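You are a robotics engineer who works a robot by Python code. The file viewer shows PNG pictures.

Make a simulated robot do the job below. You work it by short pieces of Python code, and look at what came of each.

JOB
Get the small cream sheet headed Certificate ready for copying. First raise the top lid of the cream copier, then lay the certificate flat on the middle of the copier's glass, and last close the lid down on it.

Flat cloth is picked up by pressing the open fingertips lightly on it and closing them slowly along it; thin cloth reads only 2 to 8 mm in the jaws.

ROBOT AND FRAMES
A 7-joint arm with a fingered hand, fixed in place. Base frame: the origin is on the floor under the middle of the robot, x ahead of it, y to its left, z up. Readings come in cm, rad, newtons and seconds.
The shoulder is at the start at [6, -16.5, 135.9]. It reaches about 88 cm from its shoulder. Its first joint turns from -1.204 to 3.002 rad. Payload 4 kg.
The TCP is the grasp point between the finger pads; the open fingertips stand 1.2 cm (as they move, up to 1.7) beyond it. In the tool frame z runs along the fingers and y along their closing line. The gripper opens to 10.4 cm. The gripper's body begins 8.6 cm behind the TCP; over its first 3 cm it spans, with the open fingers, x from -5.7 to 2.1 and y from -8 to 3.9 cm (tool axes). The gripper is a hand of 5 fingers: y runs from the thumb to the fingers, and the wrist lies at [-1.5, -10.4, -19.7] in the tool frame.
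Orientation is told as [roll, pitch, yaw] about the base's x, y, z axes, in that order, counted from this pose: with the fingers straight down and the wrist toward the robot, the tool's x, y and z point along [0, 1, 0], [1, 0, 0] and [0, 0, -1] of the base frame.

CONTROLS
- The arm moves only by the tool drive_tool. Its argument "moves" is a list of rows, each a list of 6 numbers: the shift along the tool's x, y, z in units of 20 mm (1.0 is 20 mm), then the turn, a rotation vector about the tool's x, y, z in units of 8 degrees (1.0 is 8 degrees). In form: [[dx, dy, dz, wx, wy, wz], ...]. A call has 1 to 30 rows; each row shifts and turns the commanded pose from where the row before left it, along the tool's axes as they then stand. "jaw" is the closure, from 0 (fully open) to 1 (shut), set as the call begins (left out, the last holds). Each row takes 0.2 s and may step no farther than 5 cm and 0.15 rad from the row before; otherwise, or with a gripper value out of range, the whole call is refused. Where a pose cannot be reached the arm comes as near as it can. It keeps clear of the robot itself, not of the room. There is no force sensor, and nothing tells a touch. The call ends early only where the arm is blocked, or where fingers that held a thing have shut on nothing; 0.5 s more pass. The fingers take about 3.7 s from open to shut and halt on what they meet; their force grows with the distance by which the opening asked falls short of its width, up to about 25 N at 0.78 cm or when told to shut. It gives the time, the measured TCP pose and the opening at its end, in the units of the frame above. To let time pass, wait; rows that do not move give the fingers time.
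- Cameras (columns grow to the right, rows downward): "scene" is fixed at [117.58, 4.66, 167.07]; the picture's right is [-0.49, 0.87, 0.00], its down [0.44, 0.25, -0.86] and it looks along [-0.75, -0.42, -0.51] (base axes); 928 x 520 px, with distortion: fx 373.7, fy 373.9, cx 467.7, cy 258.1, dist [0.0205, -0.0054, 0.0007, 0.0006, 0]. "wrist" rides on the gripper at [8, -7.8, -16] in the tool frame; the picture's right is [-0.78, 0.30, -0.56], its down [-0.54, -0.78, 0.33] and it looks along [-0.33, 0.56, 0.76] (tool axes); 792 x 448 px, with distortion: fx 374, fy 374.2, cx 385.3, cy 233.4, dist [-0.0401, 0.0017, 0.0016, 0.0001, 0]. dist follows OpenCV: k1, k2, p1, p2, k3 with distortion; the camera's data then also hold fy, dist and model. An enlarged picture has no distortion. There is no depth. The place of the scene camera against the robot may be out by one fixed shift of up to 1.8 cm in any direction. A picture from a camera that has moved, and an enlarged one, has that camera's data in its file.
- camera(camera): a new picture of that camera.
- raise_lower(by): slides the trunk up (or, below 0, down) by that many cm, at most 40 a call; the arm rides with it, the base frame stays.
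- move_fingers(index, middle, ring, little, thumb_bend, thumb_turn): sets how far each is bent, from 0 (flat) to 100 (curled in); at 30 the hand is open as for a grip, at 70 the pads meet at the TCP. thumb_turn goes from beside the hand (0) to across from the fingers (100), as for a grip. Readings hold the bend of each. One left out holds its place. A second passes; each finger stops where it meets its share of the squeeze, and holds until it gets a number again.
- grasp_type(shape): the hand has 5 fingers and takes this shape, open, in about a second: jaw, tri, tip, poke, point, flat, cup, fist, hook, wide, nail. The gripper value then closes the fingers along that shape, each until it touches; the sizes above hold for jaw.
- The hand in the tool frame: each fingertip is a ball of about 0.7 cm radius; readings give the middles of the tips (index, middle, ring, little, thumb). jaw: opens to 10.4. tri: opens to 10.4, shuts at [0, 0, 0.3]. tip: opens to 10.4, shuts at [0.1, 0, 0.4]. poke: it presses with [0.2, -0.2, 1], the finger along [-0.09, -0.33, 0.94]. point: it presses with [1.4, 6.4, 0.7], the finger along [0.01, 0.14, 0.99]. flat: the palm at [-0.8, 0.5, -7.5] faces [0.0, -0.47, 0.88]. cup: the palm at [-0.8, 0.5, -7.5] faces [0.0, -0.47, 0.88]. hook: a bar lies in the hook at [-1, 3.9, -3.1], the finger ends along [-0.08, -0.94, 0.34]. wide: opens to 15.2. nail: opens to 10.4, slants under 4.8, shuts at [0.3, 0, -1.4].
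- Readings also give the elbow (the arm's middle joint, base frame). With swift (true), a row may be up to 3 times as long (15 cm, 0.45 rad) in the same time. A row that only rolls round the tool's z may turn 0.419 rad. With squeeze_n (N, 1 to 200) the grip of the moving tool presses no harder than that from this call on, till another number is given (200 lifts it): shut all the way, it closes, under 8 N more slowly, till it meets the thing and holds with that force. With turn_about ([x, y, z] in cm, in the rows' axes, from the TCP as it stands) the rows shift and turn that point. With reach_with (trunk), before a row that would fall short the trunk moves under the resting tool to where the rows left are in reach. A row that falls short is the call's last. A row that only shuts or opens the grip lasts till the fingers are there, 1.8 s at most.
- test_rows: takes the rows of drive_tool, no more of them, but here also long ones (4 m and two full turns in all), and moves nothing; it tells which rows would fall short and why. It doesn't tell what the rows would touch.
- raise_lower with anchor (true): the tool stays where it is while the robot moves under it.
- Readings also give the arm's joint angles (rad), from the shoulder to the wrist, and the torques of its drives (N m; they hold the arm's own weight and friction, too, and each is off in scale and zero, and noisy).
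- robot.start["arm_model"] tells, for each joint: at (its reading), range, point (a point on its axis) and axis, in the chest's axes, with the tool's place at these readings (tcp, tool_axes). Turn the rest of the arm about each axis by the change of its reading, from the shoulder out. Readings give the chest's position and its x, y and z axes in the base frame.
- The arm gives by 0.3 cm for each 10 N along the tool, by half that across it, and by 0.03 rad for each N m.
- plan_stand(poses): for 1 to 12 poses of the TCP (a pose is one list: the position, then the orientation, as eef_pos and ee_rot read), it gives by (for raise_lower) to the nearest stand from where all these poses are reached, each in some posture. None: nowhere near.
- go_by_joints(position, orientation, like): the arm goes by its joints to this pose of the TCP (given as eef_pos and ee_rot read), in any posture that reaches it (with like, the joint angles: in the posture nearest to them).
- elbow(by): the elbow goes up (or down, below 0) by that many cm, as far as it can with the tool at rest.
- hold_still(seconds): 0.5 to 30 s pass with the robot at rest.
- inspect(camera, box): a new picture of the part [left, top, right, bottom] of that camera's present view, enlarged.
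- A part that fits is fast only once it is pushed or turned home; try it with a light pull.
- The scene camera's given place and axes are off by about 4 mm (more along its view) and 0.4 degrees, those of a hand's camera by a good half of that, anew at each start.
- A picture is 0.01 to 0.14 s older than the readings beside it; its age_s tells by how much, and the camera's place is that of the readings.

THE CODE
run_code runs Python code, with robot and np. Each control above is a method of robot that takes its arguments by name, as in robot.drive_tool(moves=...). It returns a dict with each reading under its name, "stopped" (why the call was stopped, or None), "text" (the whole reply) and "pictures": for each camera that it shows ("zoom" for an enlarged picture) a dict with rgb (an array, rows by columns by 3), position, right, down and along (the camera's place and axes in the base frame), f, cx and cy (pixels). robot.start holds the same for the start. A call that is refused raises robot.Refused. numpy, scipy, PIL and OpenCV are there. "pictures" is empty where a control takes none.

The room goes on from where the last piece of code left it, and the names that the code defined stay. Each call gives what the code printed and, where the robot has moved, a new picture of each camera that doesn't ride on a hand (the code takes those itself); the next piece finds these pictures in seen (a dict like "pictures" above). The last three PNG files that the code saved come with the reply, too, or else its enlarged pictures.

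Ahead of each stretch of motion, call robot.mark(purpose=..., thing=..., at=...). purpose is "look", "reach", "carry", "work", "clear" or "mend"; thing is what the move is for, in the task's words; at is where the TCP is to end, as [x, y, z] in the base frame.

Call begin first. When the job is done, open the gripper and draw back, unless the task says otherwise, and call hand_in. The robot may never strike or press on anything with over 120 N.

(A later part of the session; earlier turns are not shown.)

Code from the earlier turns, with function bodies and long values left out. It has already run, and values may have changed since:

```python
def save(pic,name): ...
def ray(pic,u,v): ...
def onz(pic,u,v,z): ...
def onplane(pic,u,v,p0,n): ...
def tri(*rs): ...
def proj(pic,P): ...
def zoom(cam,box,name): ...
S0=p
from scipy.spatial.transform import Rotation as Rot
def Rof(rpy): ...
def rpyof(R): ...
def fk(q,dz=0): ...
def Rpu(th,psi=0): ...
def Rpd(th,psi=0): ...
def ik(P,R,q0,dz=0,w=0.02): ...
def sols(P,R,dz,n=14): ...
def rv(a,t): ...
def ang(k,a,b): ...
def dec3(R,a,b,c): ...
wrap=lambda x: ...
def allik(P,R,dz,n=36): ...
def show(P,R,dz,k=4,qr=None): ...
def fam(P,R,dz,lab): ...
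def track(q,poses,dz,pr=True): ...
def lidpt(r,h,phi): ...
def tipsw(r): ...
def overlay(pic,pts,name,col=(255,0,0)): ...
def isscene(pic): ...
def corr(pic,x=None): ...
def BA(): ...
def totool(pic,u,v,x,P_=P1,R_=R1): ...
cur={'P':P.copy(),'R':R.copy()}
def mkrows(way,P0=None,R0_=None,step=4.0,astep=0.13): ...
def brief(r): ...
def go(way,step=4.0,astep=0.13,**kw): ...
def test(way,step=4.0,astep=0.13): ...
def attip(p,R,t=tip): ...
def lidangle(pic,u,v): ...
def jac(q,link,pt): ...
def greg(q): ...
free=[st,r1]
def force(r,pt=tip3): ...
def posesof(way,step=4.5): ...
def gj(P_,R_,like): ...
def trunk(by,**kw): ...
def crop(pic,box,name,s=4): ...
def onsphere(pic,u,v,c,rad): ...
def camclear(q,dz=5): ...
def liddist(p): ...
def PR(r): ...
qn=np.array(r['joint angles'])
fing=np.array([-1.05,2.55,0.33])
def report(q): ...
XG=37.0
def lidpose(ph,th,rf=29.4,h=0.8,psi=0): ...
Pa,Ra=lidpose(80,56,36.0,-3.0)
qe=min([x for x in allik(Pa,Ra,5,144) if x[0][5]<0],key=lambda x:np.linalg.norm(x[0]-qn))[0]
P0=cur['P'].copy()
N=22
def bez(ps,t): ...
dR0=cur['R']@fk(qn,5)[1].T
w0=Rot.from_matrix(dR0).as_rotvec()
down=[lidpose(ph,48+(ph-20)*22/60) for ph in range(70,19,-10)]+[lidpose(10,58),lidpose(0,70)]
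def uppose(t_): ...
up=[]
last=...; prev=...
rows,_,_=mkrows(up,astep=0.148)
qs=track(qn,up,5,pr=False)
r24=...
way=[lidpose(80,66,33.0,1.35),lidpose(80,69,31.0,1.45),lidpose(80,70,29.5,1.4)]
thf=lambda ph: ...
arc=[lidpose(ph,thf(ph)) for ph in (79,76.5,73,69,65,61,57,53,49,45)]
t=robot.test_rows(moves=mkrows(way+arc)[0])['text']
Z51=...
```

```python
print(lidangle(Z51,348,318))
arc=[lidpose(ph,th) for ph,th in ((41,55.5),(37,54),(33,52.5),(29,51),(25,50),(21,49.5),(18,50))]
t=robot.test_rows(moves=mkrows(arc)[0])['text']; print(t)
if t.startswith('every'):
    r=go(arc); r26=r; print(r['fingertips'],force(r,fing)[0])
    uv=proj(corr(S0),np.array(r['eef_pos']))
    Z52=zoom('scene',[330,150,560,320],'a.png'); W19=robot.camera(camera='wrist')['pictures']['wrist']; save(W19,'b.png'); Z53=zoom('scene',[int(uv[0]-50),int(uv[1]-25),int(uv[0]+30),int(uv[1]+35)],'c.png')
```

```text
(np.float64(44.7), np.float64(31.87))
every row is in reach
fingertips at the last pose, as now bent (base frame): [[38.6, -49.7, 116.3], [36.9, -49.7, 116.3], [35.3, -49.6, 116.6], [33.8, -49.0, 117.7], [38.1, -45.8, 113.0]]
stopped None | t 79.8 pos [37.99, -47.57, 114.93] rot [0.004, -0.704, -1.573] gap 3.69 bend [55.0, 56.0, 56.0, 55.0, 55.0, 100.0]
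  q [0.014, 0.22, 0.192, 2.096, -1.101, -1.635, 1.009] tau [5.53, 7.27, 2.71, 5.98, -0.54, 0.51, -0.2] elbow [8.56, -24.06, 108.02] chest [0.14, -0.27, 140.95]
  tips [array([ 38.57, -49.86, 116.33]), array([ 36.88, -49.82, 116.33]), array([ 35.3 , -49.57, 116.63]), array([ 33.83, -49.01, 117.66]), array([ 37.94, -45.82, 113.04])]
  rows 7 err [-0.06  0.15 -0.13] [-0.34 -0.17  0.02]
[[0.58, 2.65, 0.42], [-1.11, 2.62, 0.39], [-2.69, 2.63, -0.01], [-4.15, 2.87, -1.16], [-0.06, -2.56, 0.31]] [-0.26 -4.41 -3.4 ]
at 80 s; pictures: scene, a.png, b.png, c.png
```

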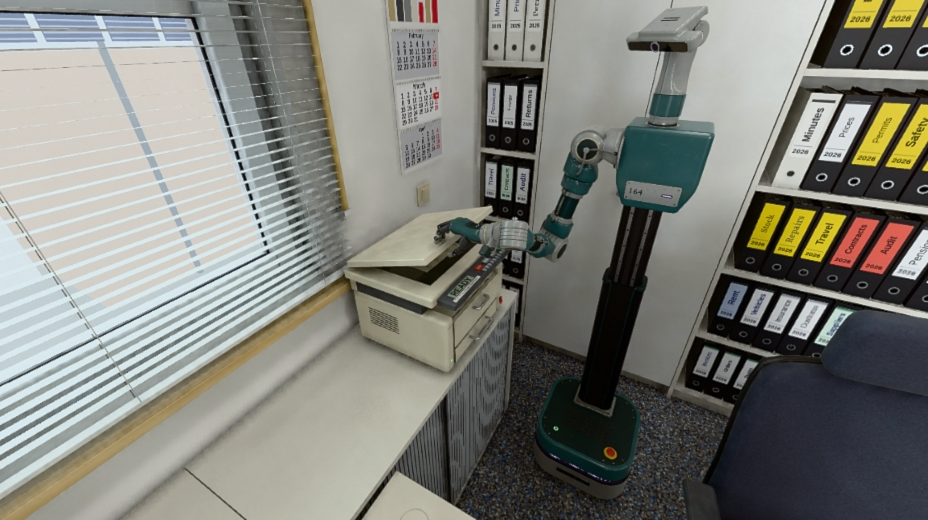

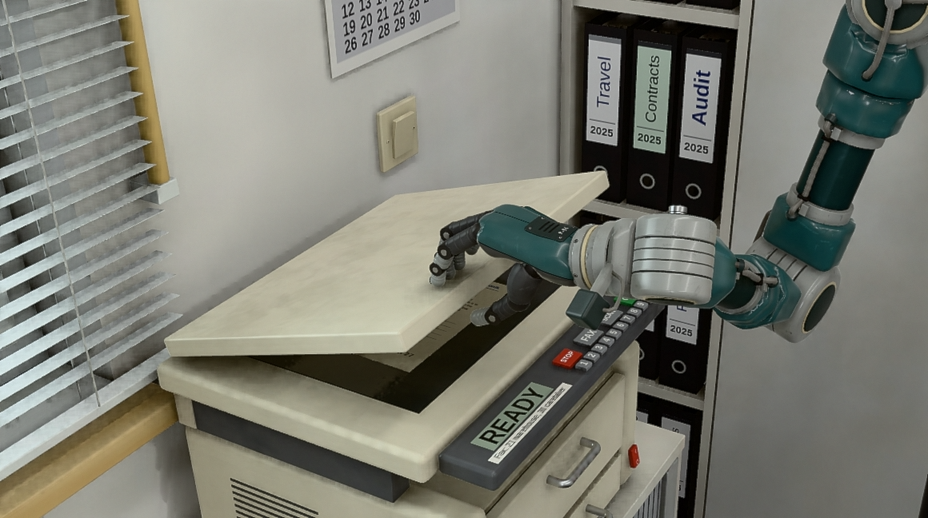

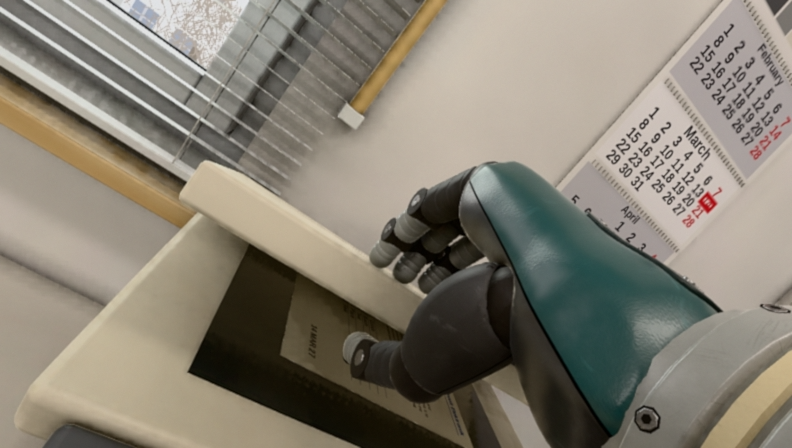

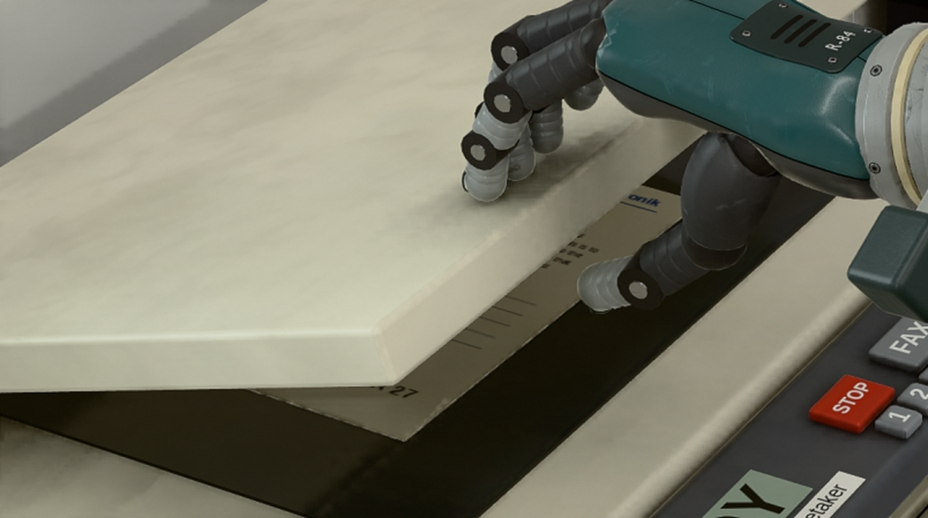

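```python
print(lidangle(Z53,376,329),onz(corr(Z53),405,442,103.85))
arc=[lidpose(ph,th) for ph,th in ((15,54),(12,58.5),(9,63),(6.5,67),(4,70.5),(2,73),(0.8,74))]+[lidpose(0,74,29.4,0.55)]
t=robot.test_rows(moves=mkrows(arc)[0])['text']; print(t)
if t.startswith('every'):
    r=go(arc); r27=r; print(r['fingertips'],force(r,fing)[0])
    Z54=zoom('scene',[335,240,450,325],'a.png'); Z55=zoom('scene',[420,230,520,310],'b.png'); W20=robot.camera(camera='wrist')['pictures']['wrist']; save(W20,'c.png')
```

```text
(np.float64(17.8), np.float64(31.82)) [ 37.84 -54.41 103.85]
every row is in reach
fingertips at the last pose, as now bent (base frame): [[38.7, -48.2, 107.0], [37.0, -48.2, 107.0], [35.4, -48.0, 107.4], [33.9, -48.0, 108.6], [38.1, -43.1, 105.6]]
stopped None | t 81.8 pos [38.1, -45.42, 107.04] rot [0.003, -0.287, -1.57] gap 3.79 bend [55.0, 56.0, 56.0, 55.0, 55.0, 100.0]
  q [0.059, 0.11, 0.356, 2.054, -0.78, -1.686, 0.939] tau [4.29, 5.59, 1.06, 3.15, 0.09, -0.01, -0.09] elbow [10.13, -21.21, 107.47] chest [0.1, -0.18, 140.82]
  tips [array([ 38.68, -48.08, 107.39]), array([ 36.97, -48.06, 107.47]), array([ 35.41, -47.94, 107.79]), array([ 33.95, -47.85, 108.95]), array([ 38.04, -43.05, 106.02])]
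  rows 8 err [0.05 0.24 0.28] [-0.44 -0.17  0.09]
[[0.58, 2.65, 0.42], [-1.13, 2.65, 0.33], [-2.69, 2.63, -0.01], [-4.15, 2.87, -1.16], [-0.06, -2.56, 0.31]] [ 0.1  -4.56 -9.2 ]
at 82 s; pictures: scene, a.png, b.png, c.png
```

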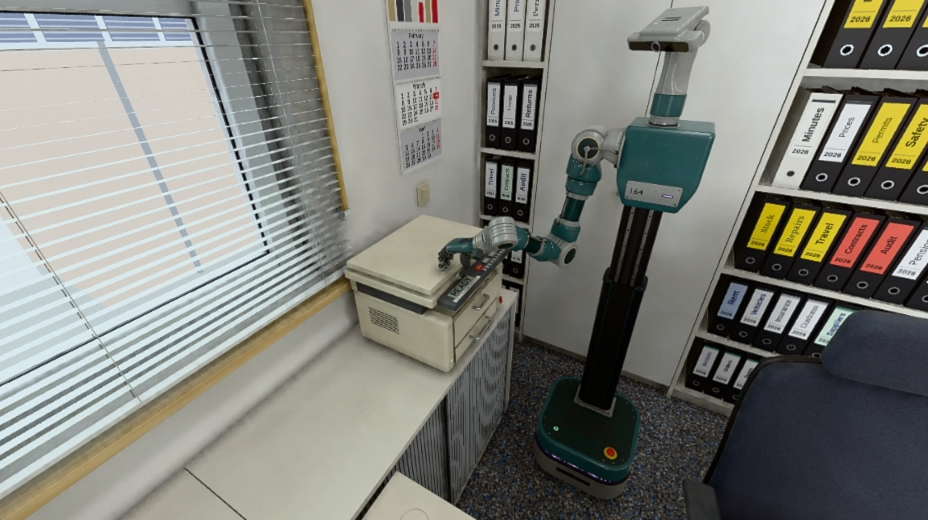

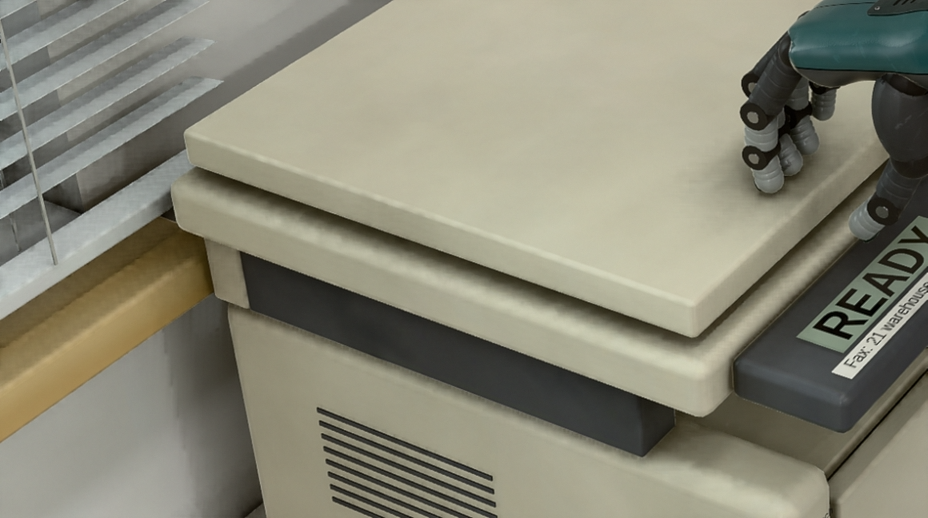

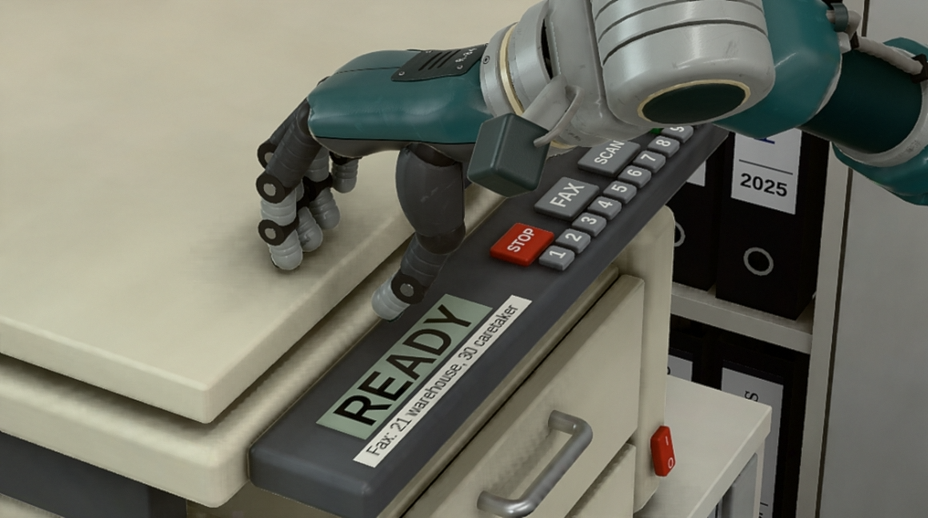

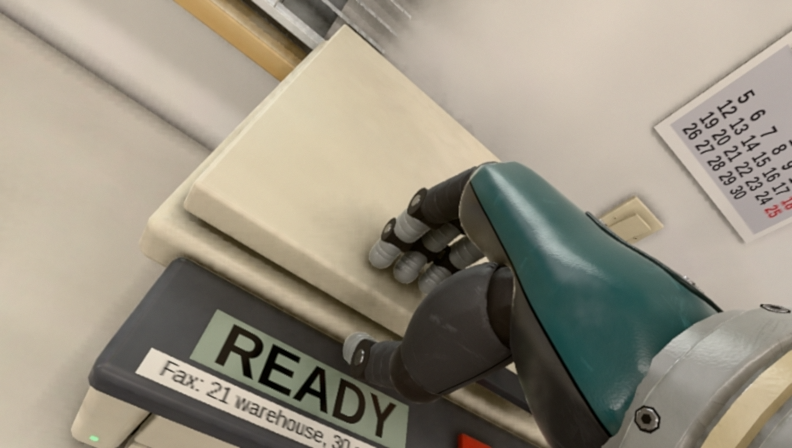

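```python
way=[(cur['P']+[0.2,0,3.0],Rpd(73),1.5),(np.array([44,-41,124.]),Rpd(62),1.9)]
t=robot.test_rows(moves=mkrows(way)[0])['text']; print(t)
if t.startswith('every'):
    robot.mark(purpose='clear',thing='top lid of the cream copier',at=[44,-41,124])
    r=go(way,jaw=0.0)
    Z56=zoom('scene',[335,240,450,325],'a.png'); Z57=zoom('scene',[330,200,530,380],'b.png'); W21=robot.camera(camera='wrist')['pictures']['wrist']; save(W21,'c.png')
```

```text
every row is in reach
fingertips at the last pose, as now bent (base frame): [[44.6, -43.4, 124.7], [42.9, -43.3, 124.8], [41.3, -43.2, 125.1], [39.8, -42.9, 126.3], [44.0, -38.7, 122.4]]
stopped None | t 84.8 pos [43.97, -40.93, 123.91] rot [0.0, -0.489, -1.572] gap 9.82 bend [30.0, 30.0, 30.0, 30.0, 34.0, 97.0]
  q [0.445, 0.194, 0.058, 2.079, -1.108, -1.965, 0.677] tau [9.43, 6.6, 1.67, 4.42, -0.37, 1.05, -0.02] elbow [22.06, -23.01, 111.5] chest [0.28, -0.47, 140.94]
  tips [array([ 44.63, -46.27, 126.48]), array([ 42.91, -46.33, 126.31]), array([ 41.21, -46.28, 126.67]), array([ 39.7 , -45.08, 128.24]), array([ 43.97, -35.8 , 120.99])]
  rows 12 err [-0.03  0.07 -0.09] [-0.02  0.   -0.07]
at 85 s; pictures: scene, a.png, b.png, c.png
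```

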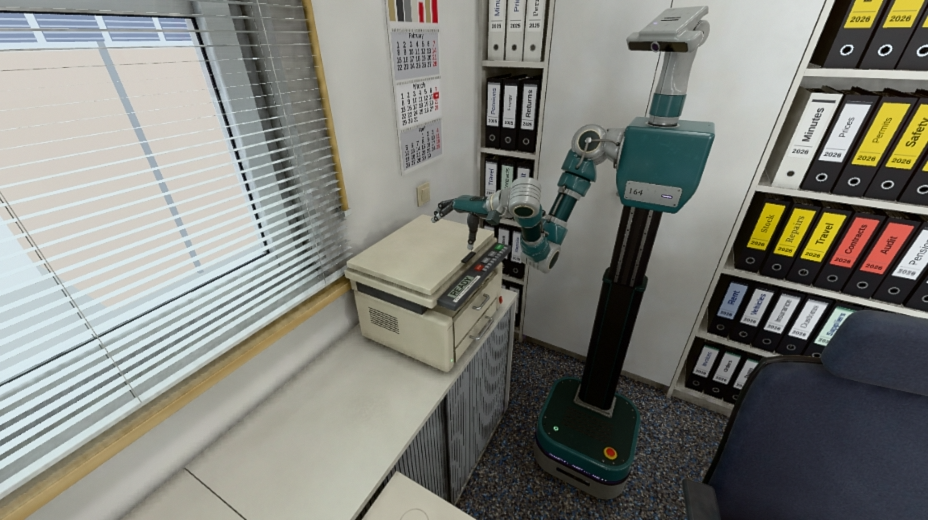

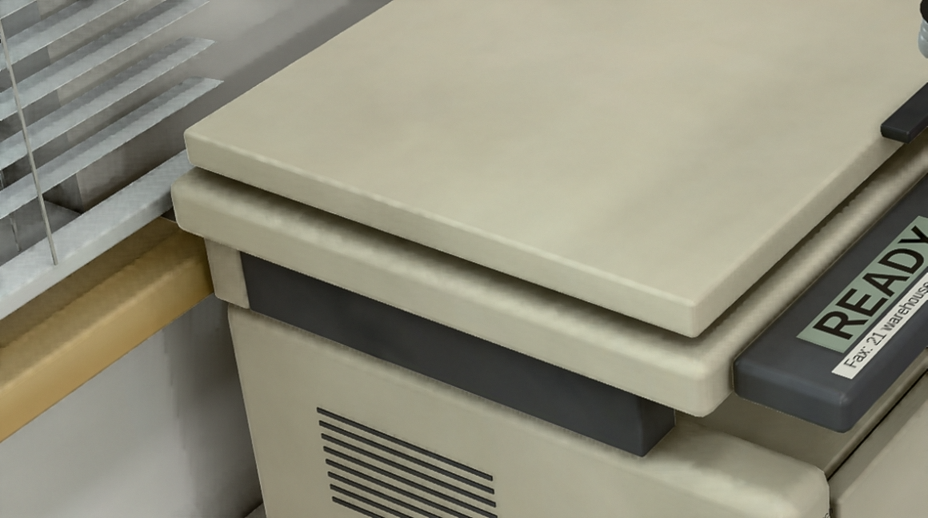

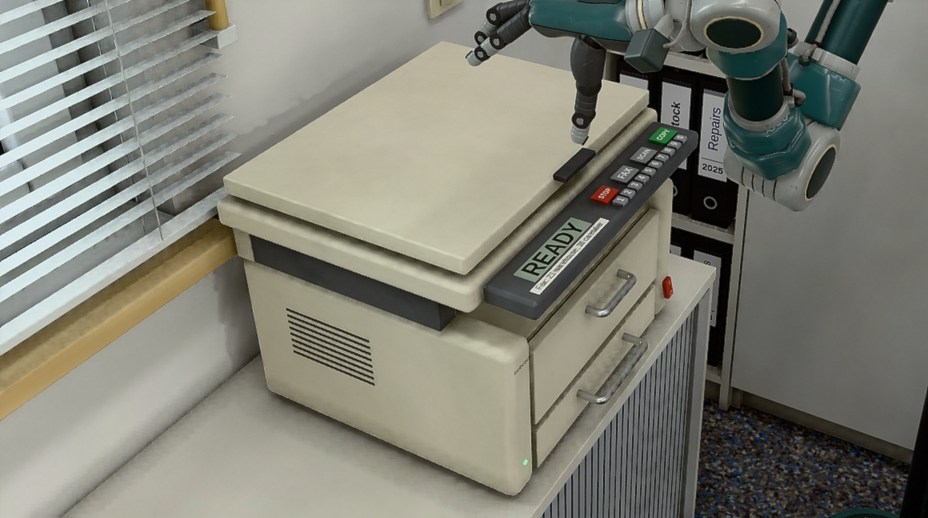

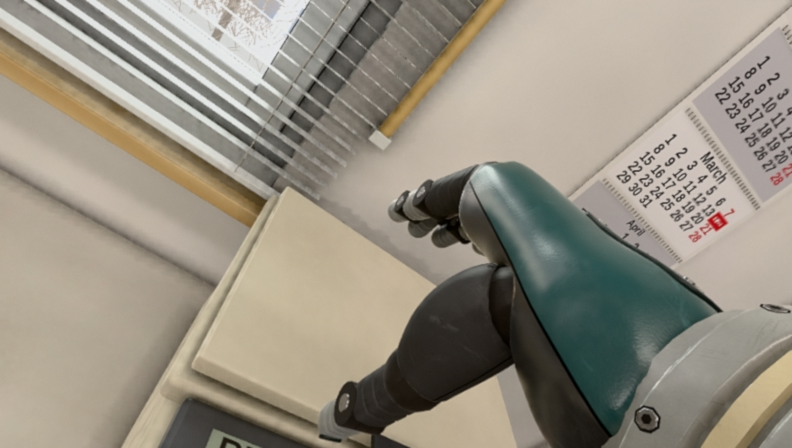

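Request:
hand_in()

```text
Handed in.
```

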